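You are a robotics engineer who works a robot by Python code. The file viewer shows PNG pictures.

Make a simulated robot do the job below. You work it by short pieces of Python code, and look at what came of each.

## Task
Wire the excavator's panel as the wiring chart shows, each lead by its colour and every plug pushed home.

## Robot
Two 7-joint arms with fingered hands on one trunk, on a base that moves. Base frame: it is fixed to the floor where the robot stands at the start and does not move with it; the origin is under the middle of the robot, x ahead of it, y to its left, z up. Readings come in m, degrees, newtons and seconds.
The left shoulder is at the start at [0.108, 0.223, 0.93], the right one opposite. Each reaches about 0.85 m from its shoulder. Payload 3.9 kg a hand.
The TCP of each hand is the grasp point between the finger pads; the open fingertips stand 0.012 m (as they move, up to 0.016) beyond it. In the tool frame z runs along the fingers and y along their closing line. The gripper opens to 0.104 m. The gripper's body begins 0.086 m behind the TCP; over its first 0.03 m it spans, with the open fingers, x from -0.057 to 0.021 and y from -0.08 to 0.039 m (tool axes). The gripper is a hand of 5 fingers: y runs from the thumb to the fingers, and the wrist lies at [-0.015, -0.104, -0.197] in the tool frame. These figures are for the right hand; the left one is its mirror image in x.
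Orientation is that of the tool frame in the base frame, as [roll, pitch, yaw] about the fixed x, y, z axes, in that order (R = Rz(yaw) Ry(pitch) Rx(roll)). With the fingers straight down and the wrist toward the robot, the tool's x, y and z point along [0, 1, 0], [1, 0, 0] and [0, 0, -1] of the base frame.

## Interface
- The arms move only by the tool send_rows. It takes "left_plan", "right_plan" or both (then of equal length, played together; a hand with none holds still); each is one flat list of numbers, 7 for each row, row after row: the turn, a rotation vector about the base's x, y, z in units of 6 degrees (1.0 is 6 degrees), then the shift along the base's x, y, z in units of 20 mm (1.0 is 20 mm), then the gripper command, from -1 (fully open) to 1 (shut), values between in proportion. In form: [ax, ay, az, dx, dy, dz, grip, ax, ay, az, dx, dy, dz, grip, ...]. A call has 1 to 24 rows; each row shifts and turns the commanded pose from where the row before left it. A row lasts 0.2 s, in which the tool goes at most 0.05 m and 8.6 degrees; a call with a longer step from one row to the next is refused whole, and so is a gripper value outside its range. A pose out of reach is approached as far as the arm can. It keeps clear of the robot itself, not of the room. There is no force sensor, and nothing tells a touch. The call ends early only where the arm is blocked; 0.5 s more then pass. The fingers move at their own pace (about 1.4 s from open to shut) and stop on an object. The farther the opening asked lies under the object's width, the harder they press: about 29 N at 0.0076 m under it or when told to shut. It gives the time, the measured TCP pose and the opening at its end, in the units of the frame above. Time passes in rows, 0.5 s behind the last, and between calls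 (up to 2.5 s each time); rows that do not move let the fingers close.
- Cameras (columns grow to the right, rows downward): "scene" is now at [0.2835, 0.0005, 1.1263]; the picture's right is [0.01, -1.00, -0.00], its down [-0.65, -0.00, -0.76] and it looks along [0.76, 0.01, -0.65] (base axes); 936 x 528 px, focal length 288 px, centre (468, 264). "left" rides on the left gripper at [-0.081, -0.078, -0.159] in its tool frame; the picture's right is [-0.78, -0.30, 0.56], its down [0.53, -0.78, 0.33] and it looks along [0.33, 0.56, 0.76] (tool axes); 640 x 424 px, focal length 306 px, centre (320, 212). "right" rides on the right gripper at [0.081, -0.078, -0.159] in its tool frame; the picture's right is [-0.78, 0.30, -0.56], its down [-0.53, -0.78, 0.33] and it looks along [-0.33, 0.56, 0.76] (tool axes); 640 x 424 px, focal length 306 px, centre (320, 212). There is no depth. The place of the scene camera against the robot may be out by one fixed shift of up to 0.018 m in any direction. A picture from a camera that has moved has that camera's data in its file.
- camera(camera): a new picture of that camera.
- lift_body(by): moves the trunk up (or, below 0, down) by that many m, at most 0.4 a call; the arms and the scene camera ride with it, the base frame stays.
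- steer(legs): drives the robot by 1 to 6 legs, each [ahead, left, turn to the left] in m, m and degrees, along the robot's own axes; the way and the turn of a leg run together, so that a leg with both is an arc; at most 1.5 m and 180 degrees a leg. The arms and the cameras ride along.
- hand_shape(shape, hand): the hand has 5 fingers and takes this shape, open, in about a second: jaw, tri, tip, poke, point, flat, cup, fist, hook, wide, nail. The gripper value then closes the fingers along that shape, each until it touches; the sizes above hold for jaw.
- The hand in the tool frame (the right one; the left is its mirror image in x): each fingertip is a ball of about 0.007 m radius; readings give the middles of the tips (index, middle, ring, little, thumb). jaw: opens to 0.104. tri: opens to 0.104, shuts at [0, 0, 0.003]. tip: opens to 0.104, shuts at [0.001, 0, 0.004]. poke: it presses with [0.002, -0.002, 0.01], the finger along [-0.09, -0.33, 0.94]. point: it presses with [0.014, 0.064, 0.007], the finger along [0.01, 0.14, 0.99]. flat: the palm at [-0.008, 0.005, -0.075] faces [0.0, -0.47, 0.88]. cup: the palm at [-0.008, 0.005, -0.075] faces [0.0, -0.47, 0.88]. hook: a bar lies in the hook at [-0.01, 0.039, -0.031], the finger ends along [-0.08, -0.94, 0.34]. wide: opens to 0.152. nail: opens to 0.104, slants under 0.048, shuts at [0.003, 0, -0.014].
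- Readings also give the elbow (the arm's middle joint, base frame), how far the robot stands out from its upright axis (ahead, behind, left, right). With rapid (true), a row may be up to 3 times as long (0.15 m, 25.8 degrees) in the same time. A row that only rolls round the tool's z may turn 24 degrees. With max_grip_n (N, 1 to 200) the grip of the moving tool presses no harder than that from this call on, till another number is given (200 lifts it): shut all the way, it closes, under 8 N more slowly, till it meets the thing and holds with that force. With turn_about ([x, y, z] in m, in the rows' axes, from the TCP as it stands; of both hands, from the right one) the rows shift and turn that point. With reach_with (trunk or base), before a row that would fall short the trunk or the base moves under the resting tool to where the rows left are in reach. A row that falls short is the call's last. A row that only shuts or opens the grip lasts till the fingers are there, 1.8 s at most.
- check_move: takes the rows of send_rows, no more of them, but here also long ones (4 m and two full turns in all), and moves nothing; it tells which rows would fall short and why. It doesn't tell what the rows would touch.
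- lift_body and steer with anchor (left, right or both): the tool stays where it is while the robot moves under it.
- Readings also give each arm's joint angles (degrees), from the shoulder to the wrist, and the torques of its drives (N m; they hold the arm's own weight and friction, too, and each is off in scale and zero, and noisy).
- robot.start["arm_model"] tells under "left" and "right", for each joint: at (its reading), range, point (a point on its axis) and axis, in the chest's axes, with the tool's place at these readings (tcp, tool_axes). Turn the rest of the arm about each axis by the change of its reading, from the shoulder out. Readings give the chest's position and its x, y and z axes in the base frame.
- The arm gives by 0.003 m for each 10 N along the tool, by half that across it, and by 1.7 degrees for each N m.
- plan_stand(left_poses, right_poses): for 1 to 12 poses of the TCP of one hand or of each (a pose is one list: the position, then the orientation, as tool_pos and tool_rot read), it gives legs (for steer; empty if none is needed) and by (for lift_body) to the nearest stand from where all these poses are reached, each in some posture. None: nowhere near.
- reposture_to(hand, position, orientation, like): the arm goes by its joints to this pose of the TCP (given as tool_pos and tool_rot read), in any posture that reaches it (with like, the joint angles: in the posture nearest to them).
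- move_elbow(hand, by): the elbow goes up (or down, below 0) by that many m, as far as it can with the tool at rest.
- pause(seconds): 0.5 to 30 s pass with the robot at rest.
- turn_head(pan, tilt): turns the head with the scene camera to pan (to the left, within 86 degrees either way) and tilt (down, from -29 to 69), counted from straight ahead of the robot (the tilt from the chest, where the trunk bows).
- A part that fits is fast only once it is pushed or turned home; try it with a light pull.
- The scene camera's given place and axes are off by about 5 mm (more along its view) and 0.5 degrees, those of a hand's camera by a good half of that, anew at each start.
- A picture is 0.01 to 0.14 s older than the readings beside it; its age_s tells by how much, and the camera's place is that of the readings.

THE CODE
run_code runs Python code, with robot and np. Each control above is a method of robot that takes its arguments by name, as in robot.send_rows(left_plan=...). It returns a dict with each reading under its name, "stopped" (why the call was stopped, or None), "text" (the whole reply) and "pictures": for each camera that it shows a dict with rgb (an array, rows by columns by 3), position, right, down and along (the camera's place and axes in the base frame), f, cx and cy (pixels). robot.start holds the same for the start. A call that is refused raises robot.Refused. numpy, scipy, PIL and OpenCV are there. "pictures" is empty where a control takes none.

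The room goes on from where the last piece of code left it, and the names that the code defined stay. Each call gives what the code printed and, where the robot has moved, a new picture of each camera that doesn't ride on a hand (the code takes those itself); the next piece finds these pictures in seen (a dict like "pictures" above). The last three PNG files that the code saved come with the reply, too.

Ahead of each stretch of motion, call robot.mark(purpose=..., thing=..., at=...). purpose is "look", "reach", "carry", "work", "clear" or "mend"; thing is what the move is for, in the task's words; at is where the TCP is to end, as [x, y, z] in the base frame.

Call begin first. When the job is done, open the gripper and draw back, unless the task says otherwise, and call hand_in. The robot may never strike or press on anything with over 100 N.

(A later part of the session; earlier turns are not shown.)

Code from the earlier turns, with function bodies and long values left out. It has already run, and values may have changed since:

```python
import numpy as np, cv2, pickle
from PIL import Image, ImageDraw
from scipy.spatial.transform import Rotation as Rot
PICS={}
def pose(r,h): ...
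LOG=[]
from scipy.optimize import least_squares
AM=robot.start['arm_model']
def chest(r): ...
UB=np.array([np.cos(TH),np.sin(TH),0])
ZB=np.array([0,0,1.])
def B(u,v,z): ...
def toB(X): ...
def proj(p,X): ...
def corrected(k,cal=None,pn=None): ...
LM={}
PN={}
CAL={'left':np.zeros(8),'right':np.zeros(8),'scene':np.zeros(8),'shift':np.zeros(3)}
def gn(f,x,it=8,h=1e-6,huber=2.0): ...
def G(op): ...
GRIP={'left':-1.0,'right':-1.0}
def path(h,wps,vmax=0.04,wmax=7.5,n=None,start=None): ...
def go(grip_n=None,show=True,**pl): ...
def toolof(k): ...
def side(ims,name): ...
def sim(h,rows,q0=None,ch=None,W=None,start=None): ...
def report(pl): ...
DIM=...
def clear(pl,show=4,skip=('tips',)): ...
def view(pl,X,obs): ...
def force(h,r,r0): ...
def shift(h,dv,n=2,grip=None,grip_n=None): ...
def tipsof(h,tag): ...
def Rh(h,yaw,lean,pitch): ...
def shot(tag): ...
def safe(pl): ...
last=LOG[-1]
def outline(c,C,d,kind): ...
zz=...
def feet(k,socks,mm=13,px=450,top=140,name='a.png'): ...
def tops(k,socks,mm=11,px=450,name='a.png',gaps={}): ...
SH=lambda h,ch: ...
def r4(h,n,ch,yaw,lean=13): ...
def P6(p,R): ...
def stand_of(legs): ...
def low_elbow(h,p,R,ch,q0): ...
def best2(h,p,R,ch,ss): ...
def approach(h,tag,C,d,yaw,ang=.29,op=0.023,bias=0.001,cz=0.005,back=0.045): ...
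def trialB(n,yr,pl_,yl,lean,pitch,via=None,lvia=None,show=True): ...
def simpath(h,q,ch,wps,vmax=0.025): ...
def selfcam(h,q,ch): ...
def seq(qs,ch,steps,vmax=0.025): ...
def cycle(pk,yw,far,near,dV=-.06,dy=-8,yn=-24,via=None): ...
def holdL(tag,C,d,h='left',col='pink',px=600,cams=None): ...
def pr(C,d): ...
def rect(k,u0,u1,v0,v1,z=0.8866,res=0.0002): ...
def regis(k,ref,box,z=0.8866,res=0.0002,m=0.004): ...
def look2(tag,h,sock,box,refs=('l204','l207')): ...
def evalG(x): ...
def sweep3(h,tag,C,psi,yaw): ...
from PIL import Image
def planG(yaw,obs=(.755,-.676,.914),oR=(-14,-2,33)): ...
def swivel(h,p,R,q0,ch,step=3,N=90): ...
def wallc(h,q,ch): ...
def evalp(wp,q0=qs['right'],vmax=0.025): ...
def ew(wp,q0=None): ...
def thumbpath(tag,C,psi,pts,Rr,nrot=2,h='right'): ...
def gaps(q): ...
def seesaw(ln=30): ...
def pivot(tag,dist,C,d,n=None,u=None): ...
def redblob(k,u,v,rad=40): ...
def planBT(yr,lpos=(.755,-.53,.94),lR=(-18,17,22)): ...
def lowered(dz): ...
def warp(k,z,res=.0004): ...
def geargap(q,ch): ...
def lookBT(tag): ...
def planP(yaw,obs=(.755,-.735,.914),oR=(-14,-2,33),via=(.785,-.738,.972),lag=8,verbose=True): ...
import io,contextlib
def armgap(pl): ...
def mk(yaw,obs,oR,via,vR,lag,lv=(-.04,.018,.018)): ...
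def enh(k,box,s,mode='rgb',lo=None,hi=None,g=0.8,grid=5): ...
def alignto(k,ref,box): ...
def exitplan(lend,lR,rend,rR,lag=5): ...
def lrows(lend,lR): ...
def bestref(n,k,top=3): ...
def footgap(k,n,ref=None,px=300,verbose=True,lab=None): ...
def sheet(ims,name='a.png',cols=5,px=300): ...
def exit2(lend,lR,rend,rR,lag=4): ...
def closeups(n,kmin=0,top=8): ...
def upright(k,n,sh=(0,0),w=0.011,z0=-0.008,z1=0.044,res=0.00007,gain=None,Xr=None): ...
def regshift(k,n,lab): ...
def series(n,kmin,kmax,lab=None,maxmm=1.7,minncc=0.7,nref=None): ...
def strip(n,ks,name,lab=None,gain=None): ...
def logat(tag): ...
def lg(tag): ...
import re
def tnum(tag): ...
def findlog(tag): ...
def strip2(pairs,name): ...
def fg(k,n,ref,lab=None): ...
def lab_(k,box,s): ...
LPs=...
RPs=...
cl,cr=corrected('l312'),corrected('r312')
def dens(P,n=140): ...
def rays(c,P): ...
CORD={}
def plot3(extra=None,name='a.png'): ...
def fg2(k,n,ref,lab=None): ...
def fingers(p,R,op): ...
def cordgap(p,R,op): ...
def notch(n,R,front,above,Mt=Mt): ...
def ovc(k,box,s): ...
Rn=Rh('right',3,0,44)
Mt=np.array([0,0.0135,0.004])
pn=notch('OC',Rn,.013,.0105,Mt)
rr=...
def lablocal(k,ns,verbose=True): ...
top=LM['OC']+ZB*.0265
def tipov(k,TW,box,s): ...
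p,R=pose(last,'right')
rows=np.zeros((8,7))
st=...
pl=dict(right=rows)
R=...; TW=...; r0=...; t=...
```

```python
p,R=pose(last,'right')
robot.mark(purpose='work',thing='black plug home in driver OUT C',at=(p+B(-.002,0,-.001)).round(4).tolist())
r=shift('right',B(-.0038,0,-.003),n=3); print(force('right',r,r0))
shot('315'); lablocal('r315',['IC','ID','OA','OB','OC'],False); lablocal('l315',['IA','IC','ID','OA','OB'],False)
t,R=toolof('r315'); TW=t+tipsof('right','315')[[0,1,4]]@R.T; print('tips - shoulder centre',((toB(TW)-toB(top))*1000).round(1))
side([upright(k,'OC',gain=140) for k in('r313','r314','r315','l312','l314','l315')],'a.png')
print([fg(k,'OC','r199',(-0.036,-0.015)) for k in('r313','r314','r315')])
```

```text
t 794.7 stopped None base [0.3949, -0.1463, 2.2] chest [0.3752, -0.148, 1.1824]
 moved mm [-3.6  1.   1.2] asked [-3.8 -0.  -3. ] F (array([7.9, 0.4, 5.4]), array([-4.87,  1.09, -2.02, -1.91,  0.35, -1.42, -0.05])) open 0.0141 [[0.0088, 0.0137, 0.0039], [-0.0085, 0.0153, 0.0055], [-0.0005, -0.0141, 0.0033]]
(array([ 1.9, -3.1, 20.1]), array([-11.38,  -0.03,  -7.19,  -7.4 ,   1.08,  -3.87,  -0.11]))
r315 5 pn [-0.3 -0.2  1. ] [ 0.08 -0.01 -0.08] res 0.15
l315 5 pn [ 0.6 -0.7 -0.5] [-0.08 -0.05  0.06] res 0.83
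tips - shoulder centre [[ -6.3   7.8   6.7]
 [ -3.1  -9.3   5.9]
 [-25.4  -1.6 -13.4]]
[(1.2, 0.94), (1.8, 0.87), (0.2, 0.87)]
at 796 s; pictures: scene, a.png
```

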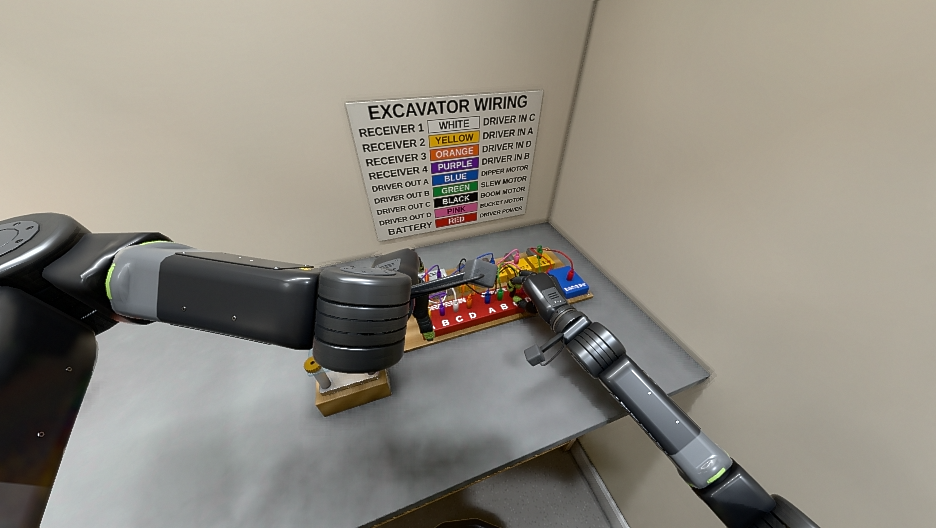

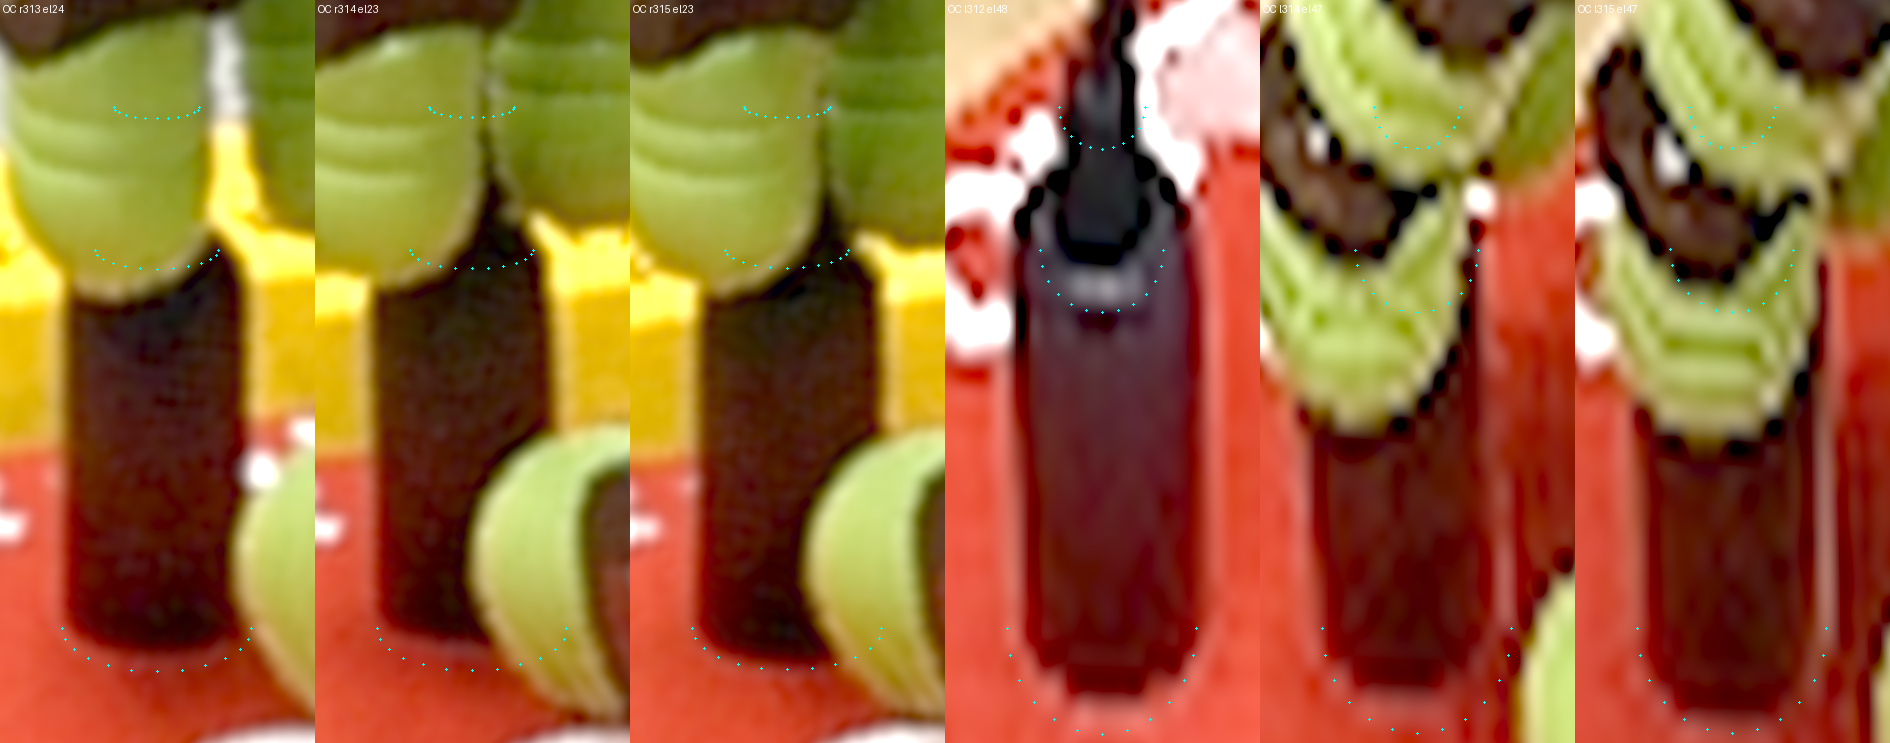

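```python
p,R=pose(last,'right')
rows=np.zeros((5,7)); rows[:,6]=GRIP['right']
rows[:,3:6]=np.array([B(.0005,0,.005),B(0,0,.008),B(-.003,0,.009),B(-.010,0,.008),B(-.008,0,.006)])/0.02
pl=dict(right=rows)
if safe(pl):
    robot.mark(purpose='clear',thing='black plug in driver OUT C',at=(p+B(-.02,0,.022)).round(4).tolist())
    r=go(**pl); shot('316'); lablocal('r316',['IC','ID','OA','OB','OC','OD']); lablocal('l316',['IA','IC','ID','OA','OB'],False)
    side([upright(k,n,gain=140 if n=='OC' else 200) for k,n in(('r313','OC'),('r316','OC'),('r316','OB'),('r316','OA'),('l312','OC'),('l316','OC'))],'a.png')
    print([fg(k,'OC','r199',(-0.036,-0.015)) for k in('r313','r315','r316')])
```

```text
safe
t 799.2 stopped None base [0.3949, -0.1463, 2.2] chest [0.3779, -0.1473, 1.1824]
  right [0.9269, -0.2954, 0.9326] [135.9, -2.9, 110.3] open 0.0139 q [11.4, 36.2, -22.3, 118.4, 6.8, -32.1, 34.0] elbow [0.4956, -0.5538, 0.92]
   IC 0.99 [ 1.625 -2.75 ] 0.2
   ID 0.99 [ 1.5  -2.75] -0.1
   OA 0.99 [ 1.25  -2.875] 0.5
   OB 0.99 [ 1.    -2.875] 0.3
   OC 0.99 [ 1.    -2.875] -0.5
   OD 0.98 [ 0.75  -2.625] -3.4
r316 6 pn [-0.8 -0.3 -1.3] [ 0.02  0.09 -0.03] res 0.13
l316 5 pn [ 1.1 -0.4 -0.3] [-0.05 -0.09  0.05] res 0.23
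[(1.2, 0.94), (0.2, 0.87), (-0.2, 0.97)]
at 800 s; pictures: scene, a.png
```

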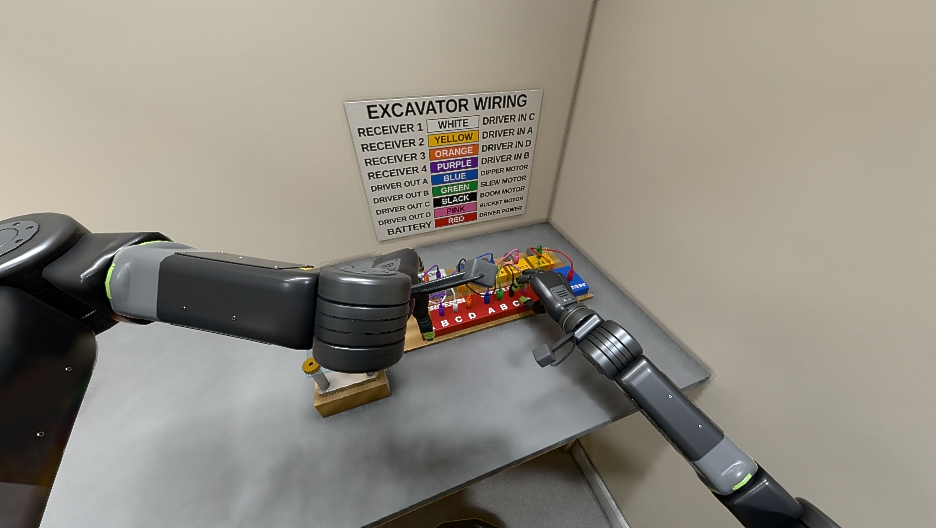

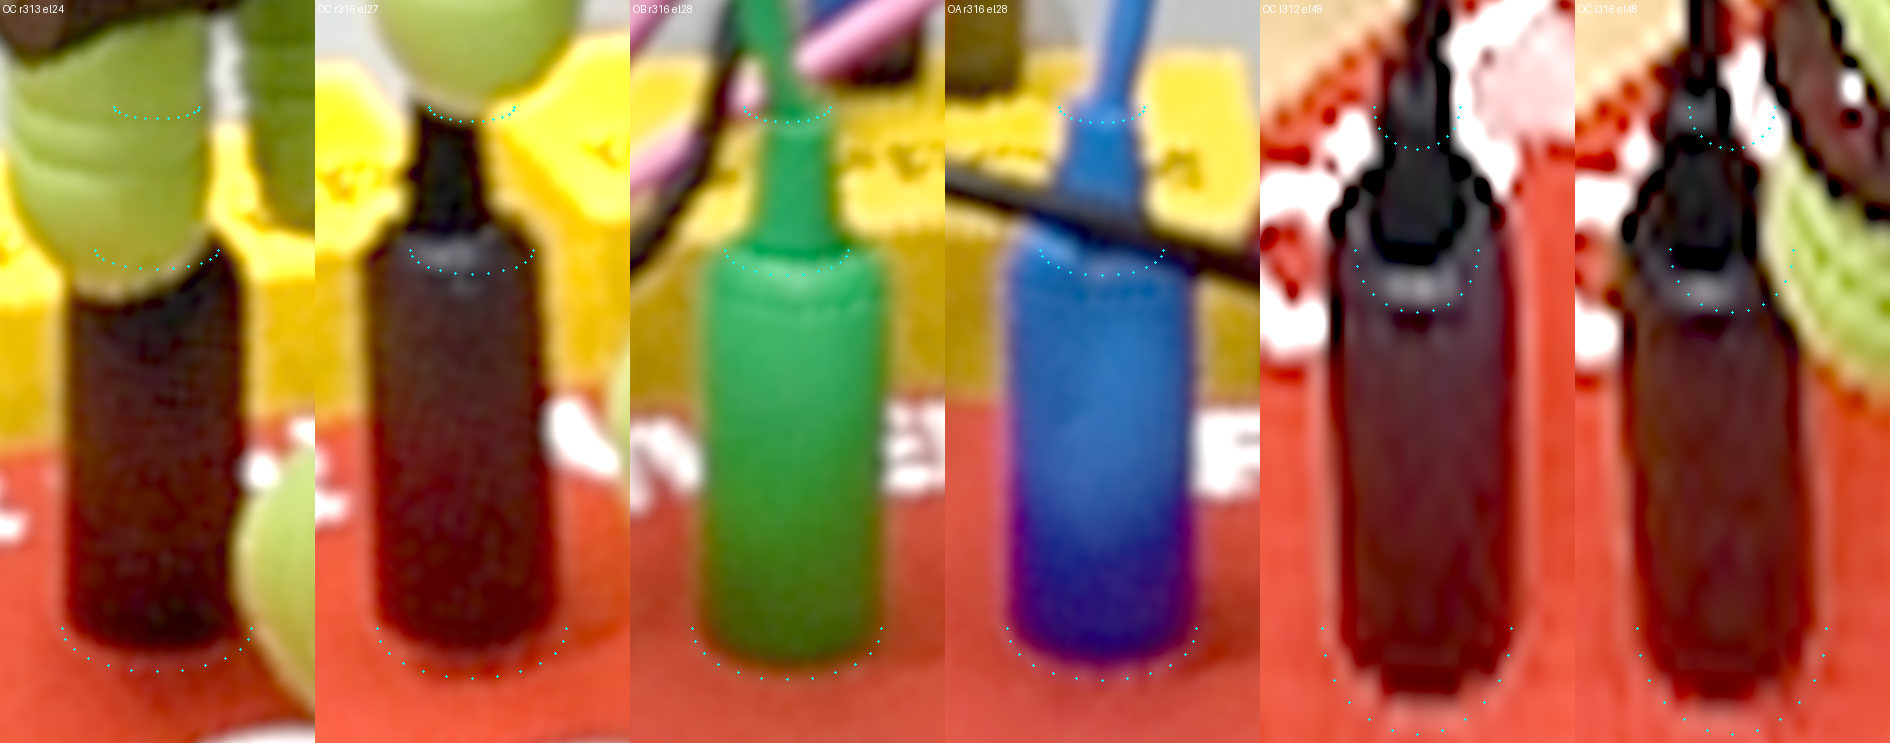

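```python
def pr_log(h,i0,i1,base=None):
    for i in range(i0,i1+1):
        l=LOG[i]; print('  ',i,l['t'],toB(pose(l,h)[0]).round(4),'open',l[h+'_opening'],'F',force(h,l,LOG[base or i0])[0])
for n in ['R3','ID','R2','IA','R4','IB','R1','IC','Bucket','Slew','OB']:
    for h in('left','right'):
        idx=[i for i,l in enumerate(LOG) if np.linalg.norm((toB(pose(l,h)[0])-toB(LM[n]))[:2])<0.012 and pose(l,h)[0][2]<0.94]
        if len(idx)>2:
            print(n,h); b=idx[0]
            for i in idx:
                l=LOG[i]; print('  ',i,l['t'],((toB(pose(l,h)[0])-toB(LM[n]))*1000).round(1),'op',l[h+'_opening'],'F',force(h,l,LOG[b])[0])
```

```text
R3 right
   73 168.9 [-1.9 -2.7 36.6] op 0.0016 F [0. 0. 0.]
   74 170.3 [ 0.2 -3.3 34.1] op 0.0017 F [ 1.5  0.4 -1.8]
   75 171.8 [-1.1 -3.3 29.2] op 0.0016 F [ 0.3 -0.2 -0.4]
   76 173.0 [-0.3 -1.9 21.5] op 0.0017 F [-2.8 -2.   8.6]
   77 174.1 [-1.8 -3.8 15. ] op 0.0014 F [ 0.2 -0.4 11.9]
   78 175.2 [-1.2 -4.5 16.7] op 0.0005 F [ 2.8 -0.4 -7.5]
ID left
   79 179.9 [ 1.3  3.  39.6] op 0.0001 F [0. 0. 0.]
   80 181.2 [-2.8  3.4 28.8] op 0.0002 F [-0.5  0.   1.1]
   81 182.9 [-4.   3.8 12.7] op 0.0002 F [-5.6  5.7 12.5]
   82 184.0 [-4.6  3.3 14.4] op 0.0002 F [-2.  -1.2 -5.9]
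   124 296.8 [ 0.2  0.2 39.3] op 0.0184 F [ 1.3 -0.9  4. ]
   125 298.1 [-0.2  0.6 36.7] op 0.0045 F [ 1.9 -0.9  3.8]
   126 299.5 [-0.9  0.7 30.9] op 0.0038 F [-2.5  3.3 20. ]
   127 300.1 [-1.3  3.1 29.1] op 0.0041 F [-1.3  2.8 24.3]
   128 301.9 [-0.9  2.  32.8] op 0.0032 F [ 2.9 -1.  -3.9]
   129 303.5 [-1.3  2.8 30.8] op 0.0364 F [ 0.  -0.   0.6]
R2 right
   101 240.9 [-7.6 -2.7 40.4] op 0.0027 F [0. 0. 0.]
   102 242.4 [-6.3 -2.3 28. ] op 0.0027 F [1.  0.5 1.4]
   103 244.2 [-7.1 -1.6 14.9] op 0.0023 F [-5.5 -1.2 15.1]
   104 244.9 [-8.8 -3.3 13.6] op 0.0004 F [-3.2 -0.3 18.4]
   105 245.9 [-9.1 -2.5 15. ] op 0.0005 F [-0.8  2.1 -0.9]
IA left
   113 271.7 [-3.6  3.5 40.1] op 0.0001 F [0. 0. 0.]
   114 274.2 [-2.3  4.8 31. ] op 0.0001 F [-0.9  0.8  1.8]
   115 276.0 [-4.2  4.7 12.8] op 0.0003 F [ 1.7 -1.3  9.9]
   116 277.5 [-2.2  1.8 37.7] op 0.0193 F [-1.8  0.4 -0.7]
   117 278.8 [-1.6  1.  38.3] op 0.0001 F [ 1.6 -1.5 -0.3]
   118 280.3 [-0.   0.9 30.6] op 0.0002 F [-1.8  4.3 19.6]
   119 281.6 [ 0.   2.1 33.3] op 0.0001 F [ 0.6  0.7 -2.8]
R4 right
   142 336.5 [-3.  -1.9 40.2] op 0.0037 F [0. 0. 0.]
   143 338.7 [-1.  -3.5 28.6] op 0.0038 F [-3.6 -1.5  2.5]
   144 340.4 [-3.3 -3.  14.7] op 0.0057 F [-4.7 -3.5 16.8]
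   145 341.3 [-2.9 -2.3 15. ] op 0.0041 F [ 1.1 -1.9 -0.5]
IB left
   146 345.4 [-0.3  0.2 38.3] op 0.0031 F [0. 0. 0.]
   147 347.8 [-1.4  1.8 28. ] op 0.0031 F [2.  0.5 1.4]
   148 349.4 [-0.6  0.1 15.6] op 0.0033 F [ 2.9  2.6 18. ]
   149 350.3 [-2.3  0.2 17.8] op 0.0027 F [ 5.6 -1.6 -4.4]
R1 right
   171 428.5 [-1.3 -1.4 41.9] op 0.0011 F [0. 0. 0.]
   172 430.2 [-3.  -0.7 29.3] op 0.0011 F [-0.1 -0.7  2.5]
   173 431.8 [-3.  -0.8 15.1] op 0.001 F [-0.2 -2.6 18.9]
   174 432.9 [-1.9 -1.8 17.3] op 0.0005 F [ 0.4 -1.3  1.5]
IC left
   175 437.7 [ 0.6  1.2 44.2] op 0.0 F [0. 0. 0.]
   176 439.4 [-3.1  3.8 29.8] op 0.0 F [-1.2  0.5  3.3]
   177 441.2 [-3.8  3.7 15.1] op 0.0 F [-3.6  2.4 16.2]
   178 442.6 [-1.2  1.5 35.1] op 0.0182 F [-0.6 -0.3 -0.5]
   179 444.1 [-0.6  2.1 38.1] op 0.0 F [0.1 0.4 1.6]
   180 445.6 [-1.8  1.9 34.8] op 0.0 F [-4.5  3.1 21.4]
   181 446.7 [-4.6  0.1 27.3] op 0.0 F [-5.7  2.1 19.7]
   182 448.0 [-0.2  0.8 22. ] op 0.0196 F [-0.2 -0.3 -0.1]
   183 449.4 [ 0.4  1.  21.5] op 0.0017 F [-0.   0.9  1.6]
   184 450.8 [-0.5  1.8 18.6] op 0.0003 F [-0.2  2.6 13.7]
   185 452.2 [-1.   2.  20.7] op 0.0002 F [ 1.1  1.9 -7.3]
Bucket right
   241 600.7 [-5.   5.3 37.8] op 0.004 F [0. 0. 0.]
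   242 604.2 [-5.3  2.2 31.6] op 0.0039 F [0.1 1.1 0.3]
   243 605.6 [-4.9  1.2 26.5] op 0.0041 F [-3.7  0.8  4.6]
   244 607.1 [-6.1  0.3 16.1] op 0.0046 F [-6.5  0.3 15.3]
   245 608.1 [-6.5  1.9 17.7] op 0.0039 F [ 1.6  0.5 -2. ]
   246 609.4 [-0.2  0.5 37.3] op 0.0213 F [-0.2  0.6  0.1]
Slew right
   280 691.4 [-1.5 -2.4 36.7] op 0.0051 F [0. 0. 0.]
   281 692.4 [-1.7 -2.  30.7] op 0.0051 F [-1.6 -0.1  0.2]
   282 693.3 [-1.1 -4.6 25.5] op 0.0054 F [-0.5 -1.5  2.8]
   283 694.1 [-1.1 -3.4 23.2] op 0.0055 F [ 1.4 -2.5  5.1]
   284 695.4 [-2.1 -3.1 12.5] op 0.006 F [-4.  -2.9 14. ]
   285 696.3 [-2.7 -3.6 14.2] op 0.0043 F [ 1.2 -4.2 -2.4]
   286 697.5 [ 0.2  1.7 35.6] op 0.0198 F [-2.2 -0.2  0.4]
OB left
   287 700.9 [-0.8  6.  38.8] op 0.0031 F [0. 0. 0.]
   288 702.3 [-1.8  6.3 27.6] op 0.0031 F [-0.8  1.3  4.3]
   289 703.7 [ 1.6  8.  12.8] op 0.0022 F [-0.6  3.  10.7]
   290 705.2 [-1.6  2.7 37.4] op 0.0229 F [ 0.7 -2.2 -1.6]
   291 707.6 [ 0.2  0.8 32.1] op 0.0002 F [-0.3  3.5 16.8]
   292 708.9 [-1.3  2.4 36.1] op 0.0002 F [ 3.  -4.8 -5.4]
   293 710.1 [-0.4  2.8 35.2] op 0.0002 F [ 0.8  1.1 -2.3]
at 800 s; pictures: none, as the robot has not moved
```

```python
ims=[]
for k in ['r313','r315','r316']:
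    c=corrected(k); u,v=proj(c,LM['OC']+ZB*.004); box=(int(u)-22,int(v)-22,int(u)+22,int(v)+22); ims.append(enh(k,box,12,hi=170,g=0.6))
side(ims,'a.png')
ims=[]
for k in ['r313','r315','r316']:
    c=corrected(k); u,v=proj(c,LM['OC']+ZB*.004); box=(int(u)-22,int(v)-22,int(u)+22,int(v)+22); ims.append(enh(k,box,12,'g',0,50,0.8))
side(ims,'b.png')
Image.fromarray(PICS['r316']['rgb']).resize((1600,1060),Image.BICUBIC).save('c.png')
```

```text
at 800 s; pictures: a.png, b.png, c.png
```

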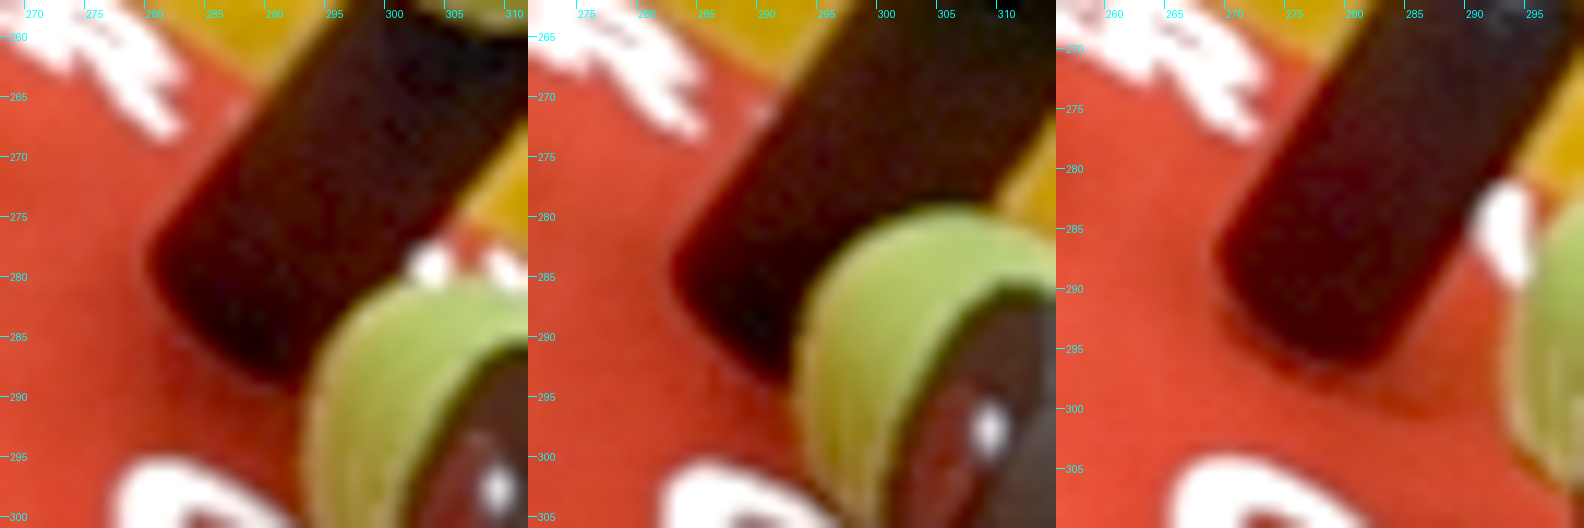

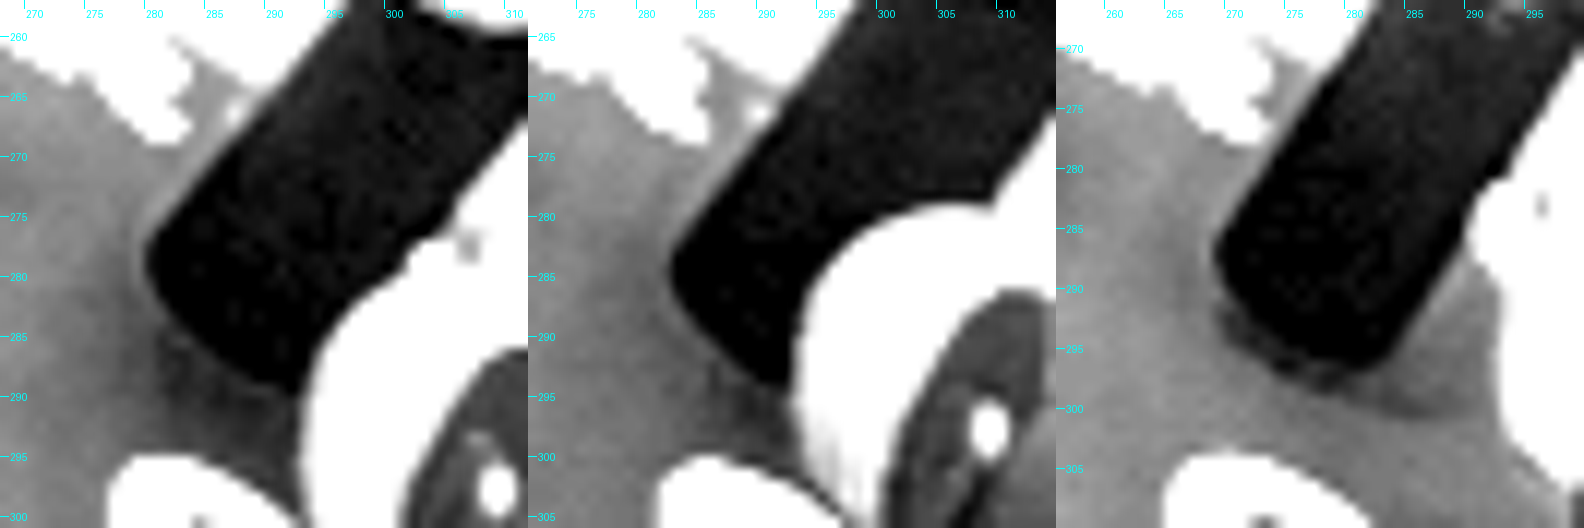

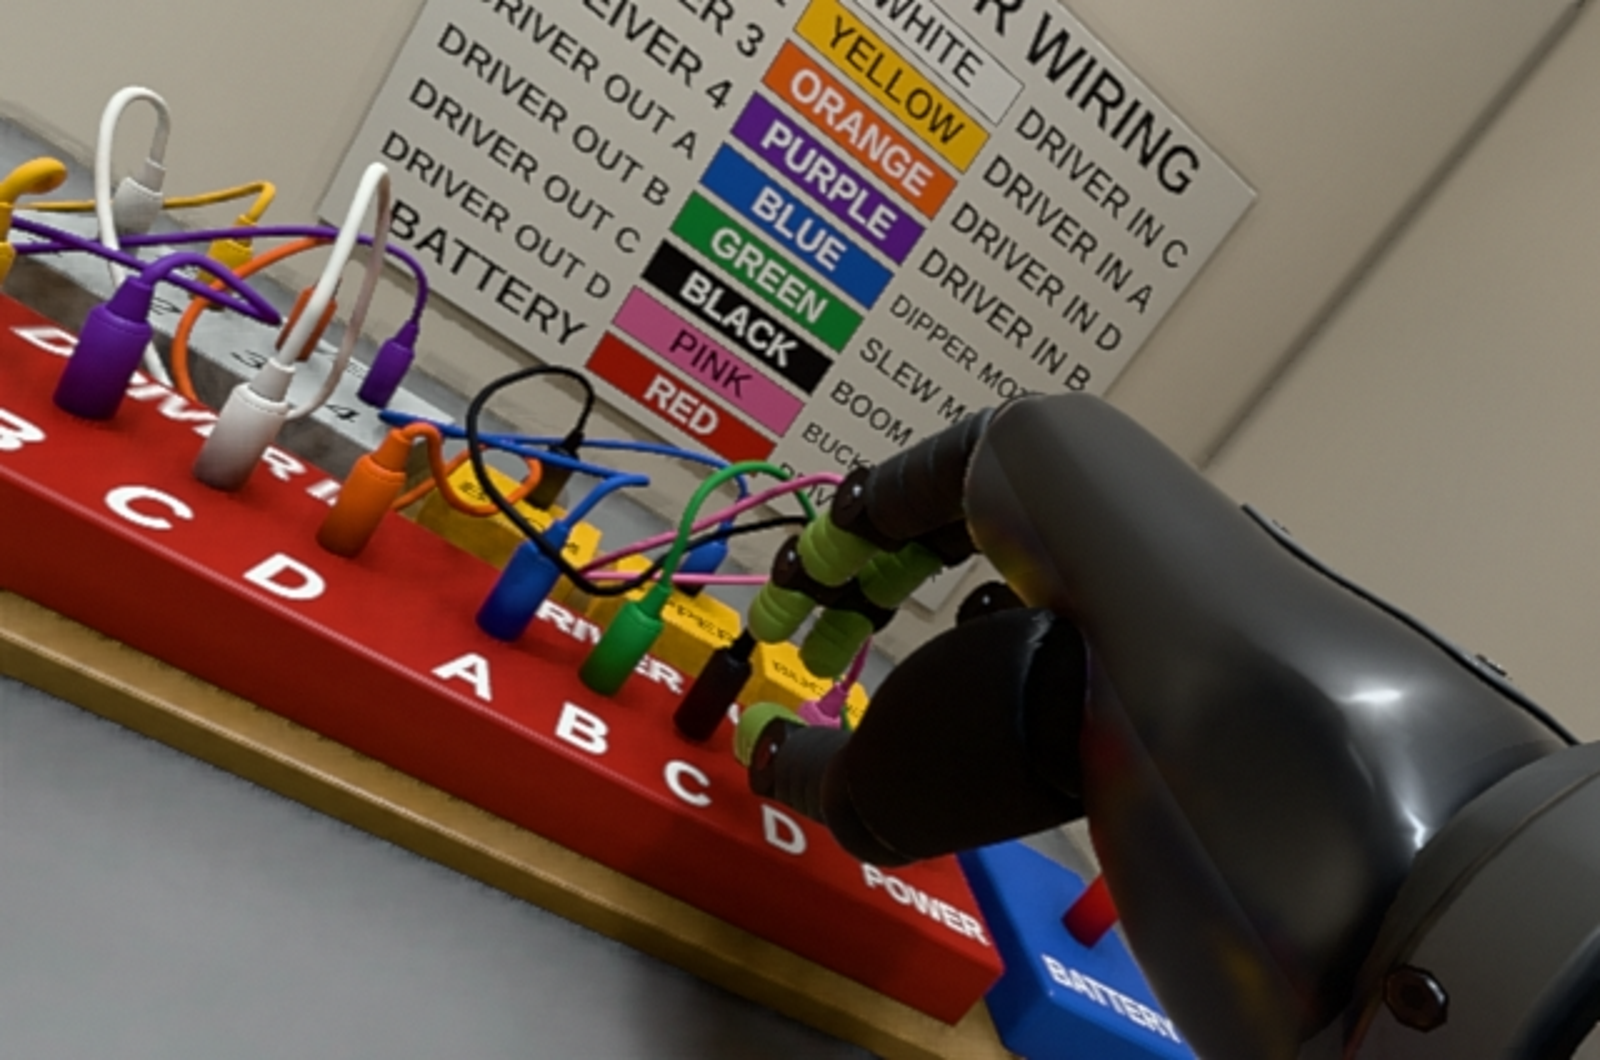

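```python
from scipy.spatial import cKDTree
def resamp(Q,n):
    s=np.r_[0,np.cumsum(np.linalg.norm(np.diff(Q,axis=0),axis=1))]; t=np.linspace(0,s[-1],n); return np.stack([np.interp(t,s,Q[:,j]) for j in range(3)],1)
from scipy.ndimage import gaussian_filter1d as gf
C2={}
for col,sock in(('black','OC'),('green','OB'),('pink','OD')):
    a=dens(LPs[col],600)/6+[380,60]-[1.0,0.8]; b=dens(RPs[col],600)/6+[150,40]-[-0.5,0.25]
    Q=resamp(gf(CORD[col],8,axis=0,mode='nearest'),200); s=np.r_[0,np.cumsum(np.linalg.norm(np.diff(Q,axis=0),axis=1))]; Q=resamp(Q[s<0.17],24); Q[0]=LM[sock]+ZB*.0375
    def dist(P,poly):
        i=cKDTree(poly).query(P)[1].clip(1,len(poly)-2); t=poly[i+1]-poly[i-1]; t/=np.linalg.norm(t,axis=1,keepdims=True); e=P-poly[i]; return e[:,0]*t[:,1]-e[:,1]*t[:,0]
    def f(x):
        P=x.reshape(-1,3); L_=np.linalg.norm(np.diff(P,axis=0),axis=1); P2=np.vstack([P[0]-ZB*L_.mean(),P])
        return np.r_[dist(proj(cl,P),a)/.5,dist(proj(cr,P),b)/.5,np.diff(P2,2,axis=0).ravel()/.0012,np.diff(P,3,axis=0).ravel()/.0006,(L_-L_.mean())/.0003,(P[0]-Q[0])/.0005,(P[-1]-Q[-1])/.003]
    s_=least_squares(f,Q.ravel(),x_scale=0.001,max_nfev=60); C2[col]=resamp(s_.x.reshape(-1,3),90); print(col,np.sqrt((s_.fun**2).mean()).round(2),toB(C2[col][::8]).round(3).tolist())
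C1=dict(CORD)
for col in C2:
    j=np.linalg.norm(C1[col]-C2[col][-1],axis=1).argmin(); CORD[col]=np.vstack([C2[col],C1[col][j:]])
side([ovc('l311',(200,280,380,424),4.5),ovc('r316',(200,160,380,304),4.5)],'b.png')
res=[]
for yaw in range(-60,91,15):
    line=[]
    for lean,pitch in((0,0),(0,10),(12,8),(-12,8)):
        R=Rh('right',yaw,lean,pitch); p=LM['OC']+ZB*.019-R@np.array([0,.0005,.0035]); g=[cordgap(p+ZB*z,R,.021) for z in(0,.01,.02,.035,.05)]
        line.append([min(x[c_] for x in g) for c_ in('black','green','pink')])
    print(yaw,line)
plot3()
```

```text
black 0.88 [[0.834, -0.558, 0.924], [0.838, -0.562, 0.94], [0.848, -0.565, 0.952], [0.864, -0.566, 0.956], [0.878, -0.56, 0.95], [0.883, -0.55, 0.939], [0.878, -0.539, 0.928], [0.867, -0.531, 0.919], [0.853, -0.524, 0.913], [0.841, -0.513, 0.911], [0.835, -0.498, 0.914], [0.837, -0.483, 0.918]]
green 0.53 [[0.834, -0.525, 0.924], [0.836, -0.522, 0.939], [0.844, -0.521, 0.952], [0.855, -0.526, 0.961], [0.866, -0.536, 0.966], [0.875, -0.548, 0.965], [0.879, -0.561, 0.958], [0.877, -0.573, 0.949], [0.872, -0.582, 0.938], [0.867, -0.589, 0.925], [0.863, -0.597, 0.913], [0.86, -0.607, 0.901]]
pink 0.72 [[0.833, -0.59, 0.924], [0.832, -0.586, 0.938], [0.833, -0.58, 0.952], [0.839, -0.573, 0.963], [0.849, -0.564, 0.971], [0.86, -0.555, 0.971], [0.868, -0.547, 0.962], [0.872, -0.54, 0.949], [0.873, -0.532, 0.936], [0.873, -0.524, 0.924], [0.874, -0.516, 0.911], [0.881, -0.509, 0.9]]
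-60 [[-5, 3, -7], [-4, 5, -9], [-3, 9, -8], [-5, -4, -8]]
-45 [[-7, -1, -4], [-5, 6, -5], [-6, 8, -4], [-9, -3, -6]]
-30 [[-9, -6, -3], [-12, 3, -7], [-7, 6, -4], [-7, -4, -9]]
-15 [[-9, -7, -7], [-5, 1, -10], [-11, 2, -6], [-12, -6, -11]]
0 [[-9, -8, -11], [-11, -2, -11], [-7, 0, -7], [-6, -8, -10]]
15 [[-6, -8, -10], [-6, -4, -8], [-9, -4, -12], [-3, -10, -11]]
30 [[-7, -9, -12], [-1, -5, -12], [-6, -5, -8], [-1, -10, -8]]
45 [[-9, -11, -7], [-6, -5, -5], [-3, -7, -10], [-1, -11, -8]]
60 [[-2, -10, -10], [-7, -5, -7], [-11, -9, -9], [2, -7, -6]]
75 [[3, -10, -8], [-2, -5, -11], [-5, -11, -9], [5, -5, -9]]
90 [[3, -12, -11], [4, -5, -10], [-1, -10, -10], [5, -2, -8]]
at 800 s; pictures: b.png, a.png
```

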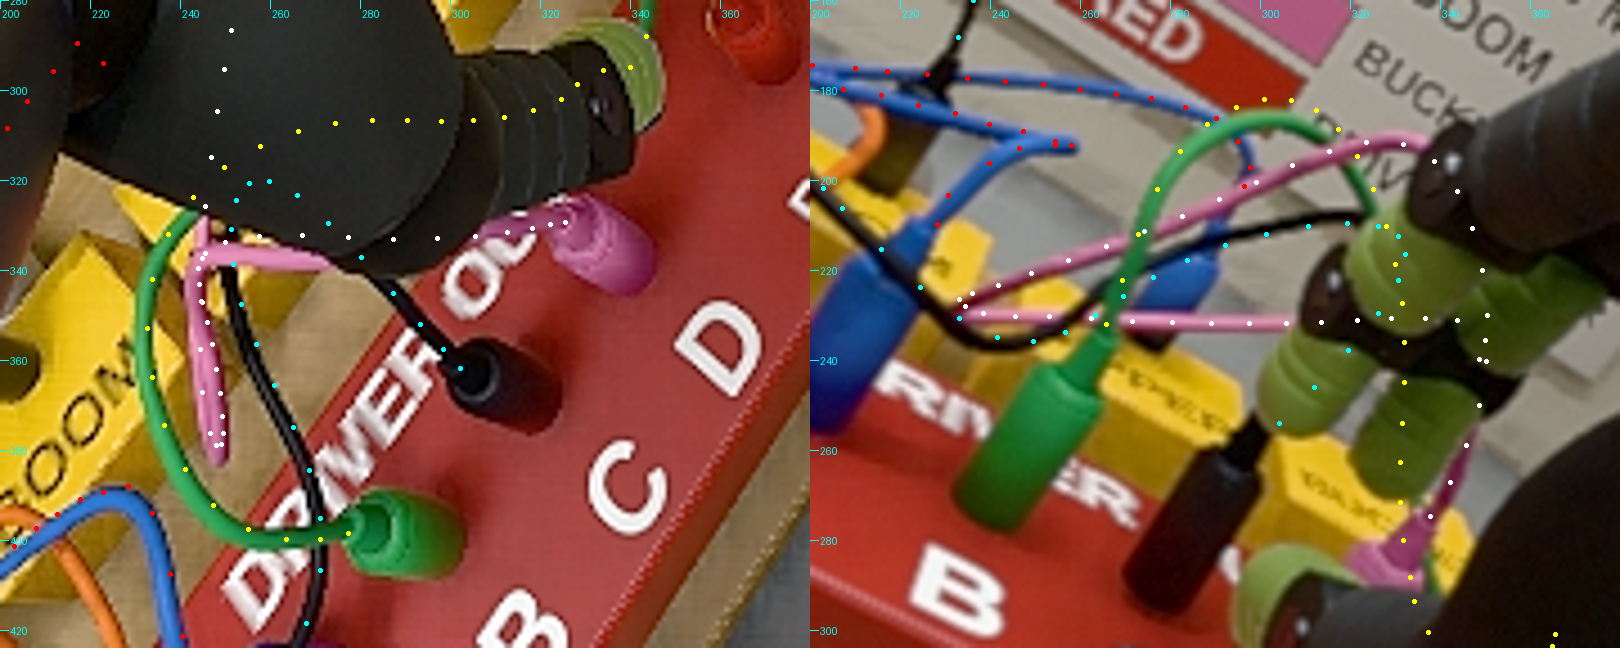

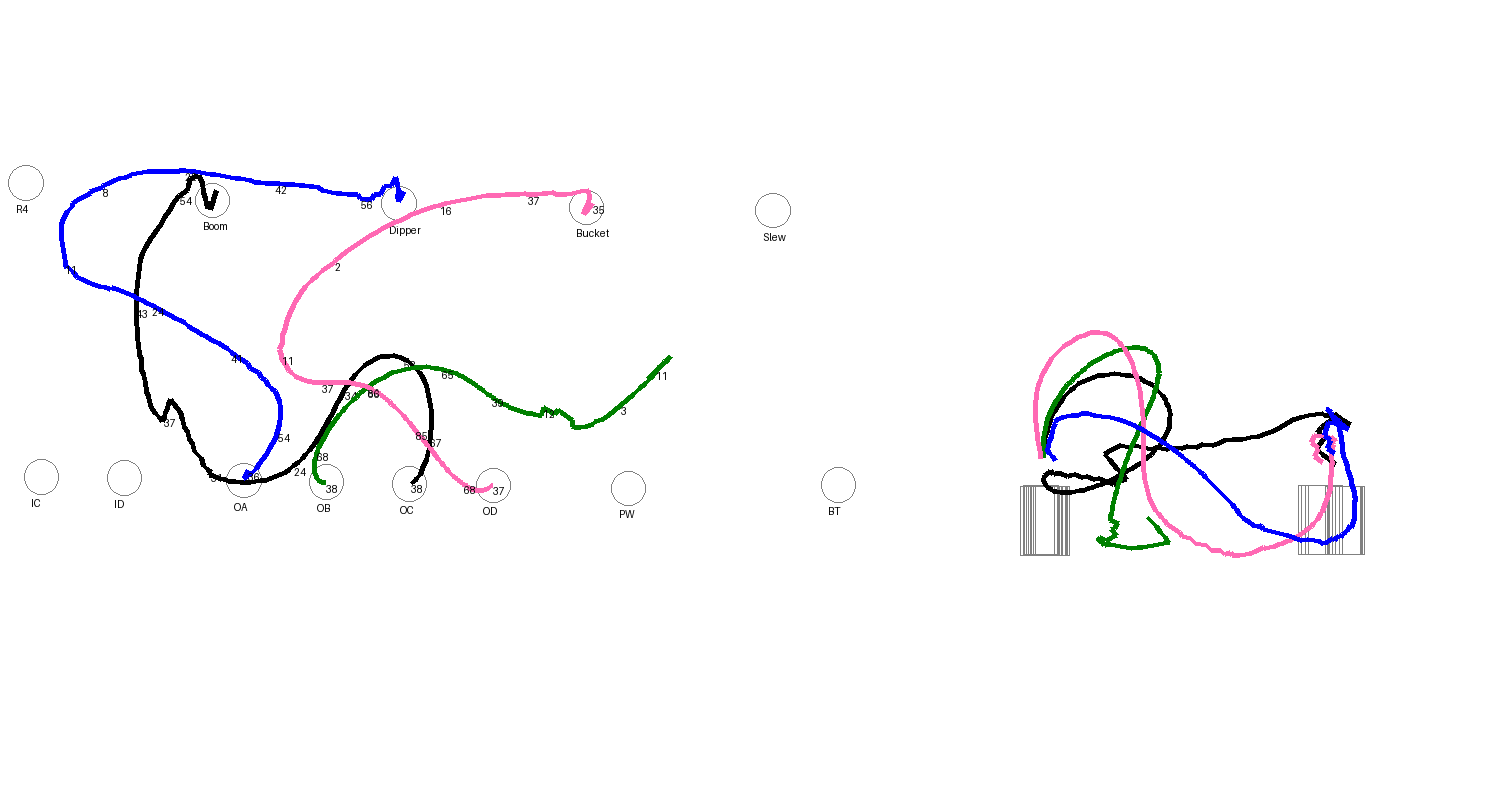

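```python
ch=chest(last); pr0,Rr0=pose(last,'right'); lo_,hi_=np.array(AM['right']['range']).T
def pathgap(rows,op):
    p,R=pose(last,'right'); out=[]
    for row in rows:
        p=p+row[3:6]*.02; R=Rot.from_rotvec(row[:3]*6,degrees=True).as_matrix()@R; g=cordgap(p,R,op); out.append((round(p[2],3),g['black'],g['green'],g['pink']))
    return out
def planC(yaw,lean,pitch,op=.017,above=.0105,verbose=True):
    R=Rh('right',yaw,lean,pitch); p=LM['OC']+ZB*(.0265+above)-R@np.array([0,.0005,.003])+B(.0005,.001,0)
    rr=path('right',[(B(.792,-.553,.958),Rh('right',yaw*.55,lean*.5,25),G(op),0.02),(p+B(-.016,.008,.048),Rh('right',yaw*.9,lean,pitch+5),G(op),0.018),(p+B(-.003,.005,.028),R,G(op),0.012),(p+B(-.001,.002,.010),R,G(op),0.01),(p,R,G(op),0.007)])
    o=sim('right',rr); print(yaw,lean,pitch,len(rr),o[-1][0].round(),o[-1][1].round(3),'minV',min(x[1][1] for x in o).round(3),'wall',min(gaps(x[0])[0][0] for x in o),cordgap(p,R,op),cordgap(p-ZB*.004,R,.002))
    return rr,p,R
for yaw in(25,35,45):
    for lean,pitch in((0,4),(0,12),(-10,8),(10,8)): rr,p,R=planC(yaw,lean,pitch)
rr,p,R=planC(35,0,10); print(pathgap(rr,.017))
```

```text
25 0 4 12 [ 56.  38. -48.  93.  63. -66.  -1.] [ 0.458 -0.722  1.036] minV -0.748 wall 0.039 {'black': 2, 'green': -6, 'pink': -7, 'blue': 21} {'black': 0, 'green': -6, 'pink': -11, 'blue': 23}
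25 0 12 11 [ 51.  42. -46.  97.  63. -56.  -1.] [ 0.432 -0.732  1.026] minV -0.749 wall 0.038 {'black': 1, 'green': 0, 'pink': -7, 'blue': 24} {'black': -1, 'green': 1, 'pink': -12, 'blue': 26}
25 -10 8 12 [ 51.  39. -46. 101.  49. -64.   3.] [ 0.445 -0.721  1.019] minV -0.738 wall 0.048 {'black': 6, 'green': -6, 'pink': -5, 'blue': 19} {'black': 0, 'green': -6, 'pink': -5, 'blue': 20}
25 10 8 12 [ 55.  41. -47.  88.  77. -60.  -7.] [ 0.448 -0.73   1.038] minV -0.756 wall 0.031 {'black': -3, 'green': -1, 'pink': -3, 'blue': 26} {'black': -5, 'green': 0, 'pink': -4, 'blue': 28}
35 0 4 13 [ 60.  40. -52.  88.  74. -64. -14.] [ 0.463 -0.728  1.053] minV -0.759 wall 0.028 {'black': 5, 'green': -6, 'pink': -8, 'blue': 18} {'black': 0, 'green': -6, 'pink': -9, 'blue': 21}
35 0 12 12 [ 55.  43. -50.  91.  77. -55. -17.] [ 0.439 -0.739  1.043] minV -0.76 wall 0.028 {'black': 5, 'green': 0, 'pink': -6, 'blue': 21} {'black': 0, 'green': 2, 'pink': -8, 'blue': 25}
35 -10 8 12 [ 55.  42. -51.  97.  62. -59. -10.] [ 0.443 -0.733  1.039] minV -0.753 wall 0.034 {'black': 6, 'green': -5, 'pink': -2, 'blue': 17} {'black': 0, 'green': -4, 'pink': -6, 'blue': 19}
35 10 8 13 [ 60.  40. -52.  81.  88. -62. -21.] [ 0.461 -0.73   1.053] minV -0.766 wall 0.023 {'black': 2, 'green': -3, 'pink': -6, 'blue': 23} {'black': 0, 'green': -2, 'pink': -8, 'blue': 26}
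45 0 4 14 [ 64.  40. -56.  82.  85. -64. -29.] [ 0.471 -0.73   1.067] minV -0.77 wall 0.019 {'black': 5, 'green': -7, 'pink': -3, 'blue': 16} {'black': -1, 'green': -6, 'pink': -4, 'blue': 20}
45 0 12 13 [ 59.  43. -54.  85.  90. -57. -34.] [ 0.45  -0.739  1.056] minV -0.771 wall 0.019 {'black': 5, 'green': 0, 'pink': -2, 'blue': 20} {'black': 0, 'green': 2, 'pink': -4, 'blue': 24}
45 -10 8 13 [ 59.  43. -55.  93.  75. -56. -25.] [ 0.447 -0.74   1.056] minV -0.765 wall 0.024 {'black': 5, 'green': -4, 'pink': -3, 'blue': 16} {'black': 0, 'green': -1, 'pink': -7, 'blue': 19}
45 10 8 14 [ 64.  38. -56.  74.  98. -66. -36.] [ 0.477 -0.725  1.067] minV -0.774 wall 0.016 {'black': 5, 'green': -5, 'pink': -9, 'blue': 21} {'black': 0, 'green': -4, 'pink': -12, 'blue': 25}
35 0 10 12 [ 57.  42. -51.  90.  76. -57. -16.] [ 0.445 -0.736  1.046] minV -0.76 wall 0.028 {'black': 6, 'green': -2, 'pink': -7, 'blue': 21} {'black': 0, 'green': 0, 'pink': -9, 'blue': 24}
[(np.float64(0.937), 20, 30, 19), (np.float64(0.944), 22, 32, 21), (np.float64(0.951), 24, 33, 22), (np.float64(0.959), 26, 34, 23), (np.float64(0.968), 24, 29, 19), (np.float64(0.974), 21, 21, 12), (np.float64(0.968), 13, 13, 6), (np.float64(0.955), 6, 6, 1), (np.float64(0.945), 5, 1, -3), (np.float64(0.936), 5, 0, -5), (np.float64(0.929), 5, -1, -6), (np.float64(0.926), 6, -2, -7)]
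at 800 s; pictures: none, as the robot has not moved
```

```python
rr,pc,Rc_=planC(33,-4,9,above=.0100)
pl=dict(right=rr); report(pl); clear(pl,7); print(pathgap(rr,.017)[-5:]); view(pl,LM['OC']+ZB*.003,'left')
if safe(pl):
    robot.mark(purpose='mend',thing='black plug in driver OUT C, standing 1.5 mm proud',at=pc.round(4).tolist())
    r=go(**pl); shot('317'); print(r['right_fingertips'])
    lablocal('r317',['ID','OA','OB','OC','IC']); lablocal('l317',['IA','IC','ID','OA','OB'],False)
    t,R=toolof('r317'); TW=t+tipsof('right','317')[[0,1,4]]@R.T; print('tips - shoulder centre',((toB(TW)-toB(top))*1000).round(1))
    Xb=LM['OC']+ZB*(.0014+.0265+.008); print('boot in tool',(R.T@(Xb-t)*1000).round(1))
    side([tipov('l317',TW,(490,120,580,210),7.5),tipov('r317',TW,(275,215,375,315),6.75)],'a.png')
    Image.fromarray(PICS['r317']['rgb']).resize((1280,848),Image.BICUBIC).save('b.png')
```

```text
33 -4 9 12 [ 55.  42. -50.  94.  68. -58. -11.] [ 0.443 -0.734  1.04 ] minV -0.755 wall 0.032 {'black': 6, 'green': -4, 'pink': -5, 'blue': 19} {'black': 0, 'green': -2, 'pink': -6, 'blue': 22}
right 12 q [ 55.  42. -50.  94.  68. -58. -11.] elbow end [ 0.44 -0.73  1.04] minV -0.755 minZ 0.937 wrist [ 0.72 -0.63  1.11] err 0.0 margin 25.0
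[(-0.018, 'r:pOC', 10, 'tips'), (0.003, 'r:pOB', 9, 'tips'), (0.01, 'r:pOD', 11, 'tips'), (0.022, 'r:wallR', 3, 'elbow'), (0.029, 'r:pOA', 11, 'fing'), (0.052, 'r:pPW', 11, 'little'), (0.064, 'r:pDipper', 11, 'fing')]
[(np.float64(0.954), 5, 5, 2), (np.float64(0.944), 5, -1, -2), (np.float64(0.935), 6, -2, -4), (np.float64(0.928), 5, -3, -5), (np.float64(0.926), 6, -4, -5)]
left cam sees at [536. 188.] dist 0.436 elev 47.0 az -40 [(0.026, 'r:thumb'), (0.038, 'r:fing'), (0.04, 'r:thenar')]
head [(0.005, 'l:cam'), (0.024, 'r:thumb'), (0.036, 'r:cam')]
safe
t 805.5 stopped None base [0.3949, -0.1463, 2.2] chest [0.3788, -0.1481, 1.1832]
  right [0.9616, -0.2811, 0.9272] [170.8, 3.8, 140.0] open 0.0164 q [55.4, 42.2, -49.9, 94.4, 68.0, -58.1, -10.6] elbow [0.6443, -0.5721, 1.0426]
[[0.0096, 0.0151, 0.0033], [-0.0094, 0.0153, 0.0041], [-0.0249, -0.0062, -0.0548], [-0.0369, -0.0079, -0.0622], [0.0002, -0.0159, 0.0032]]
   ID 0.99 [-0.25  -0.875] 0.4
   OA 0.99 [ 0.25 -0.5 ] 1.3
   OB 0.98 [ 0.  -0.5] 0.7
   OC 0.99 [ 0.    -0.625] 2.5
   IC 0.99 [-0.25 -1.  ] 0.4
r317 5 pn [ 0.1 -0.  -0.5] [-0.05 -0.01 -0.05] res 0.28
l317 5 pn [ 0.  -1.3 -0.5] [-0.14 -0.02  0.01] res 0.73
tips - shoulder centre [[  6.8  17.5  12. ]
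 [ 17.3   1.7  12.5]
 [-13.8  -7.1   7.9]]
boot in tool [-1.3 -0.4  4.2]
at 806 s; pictures: scene, a.png, b.png
```

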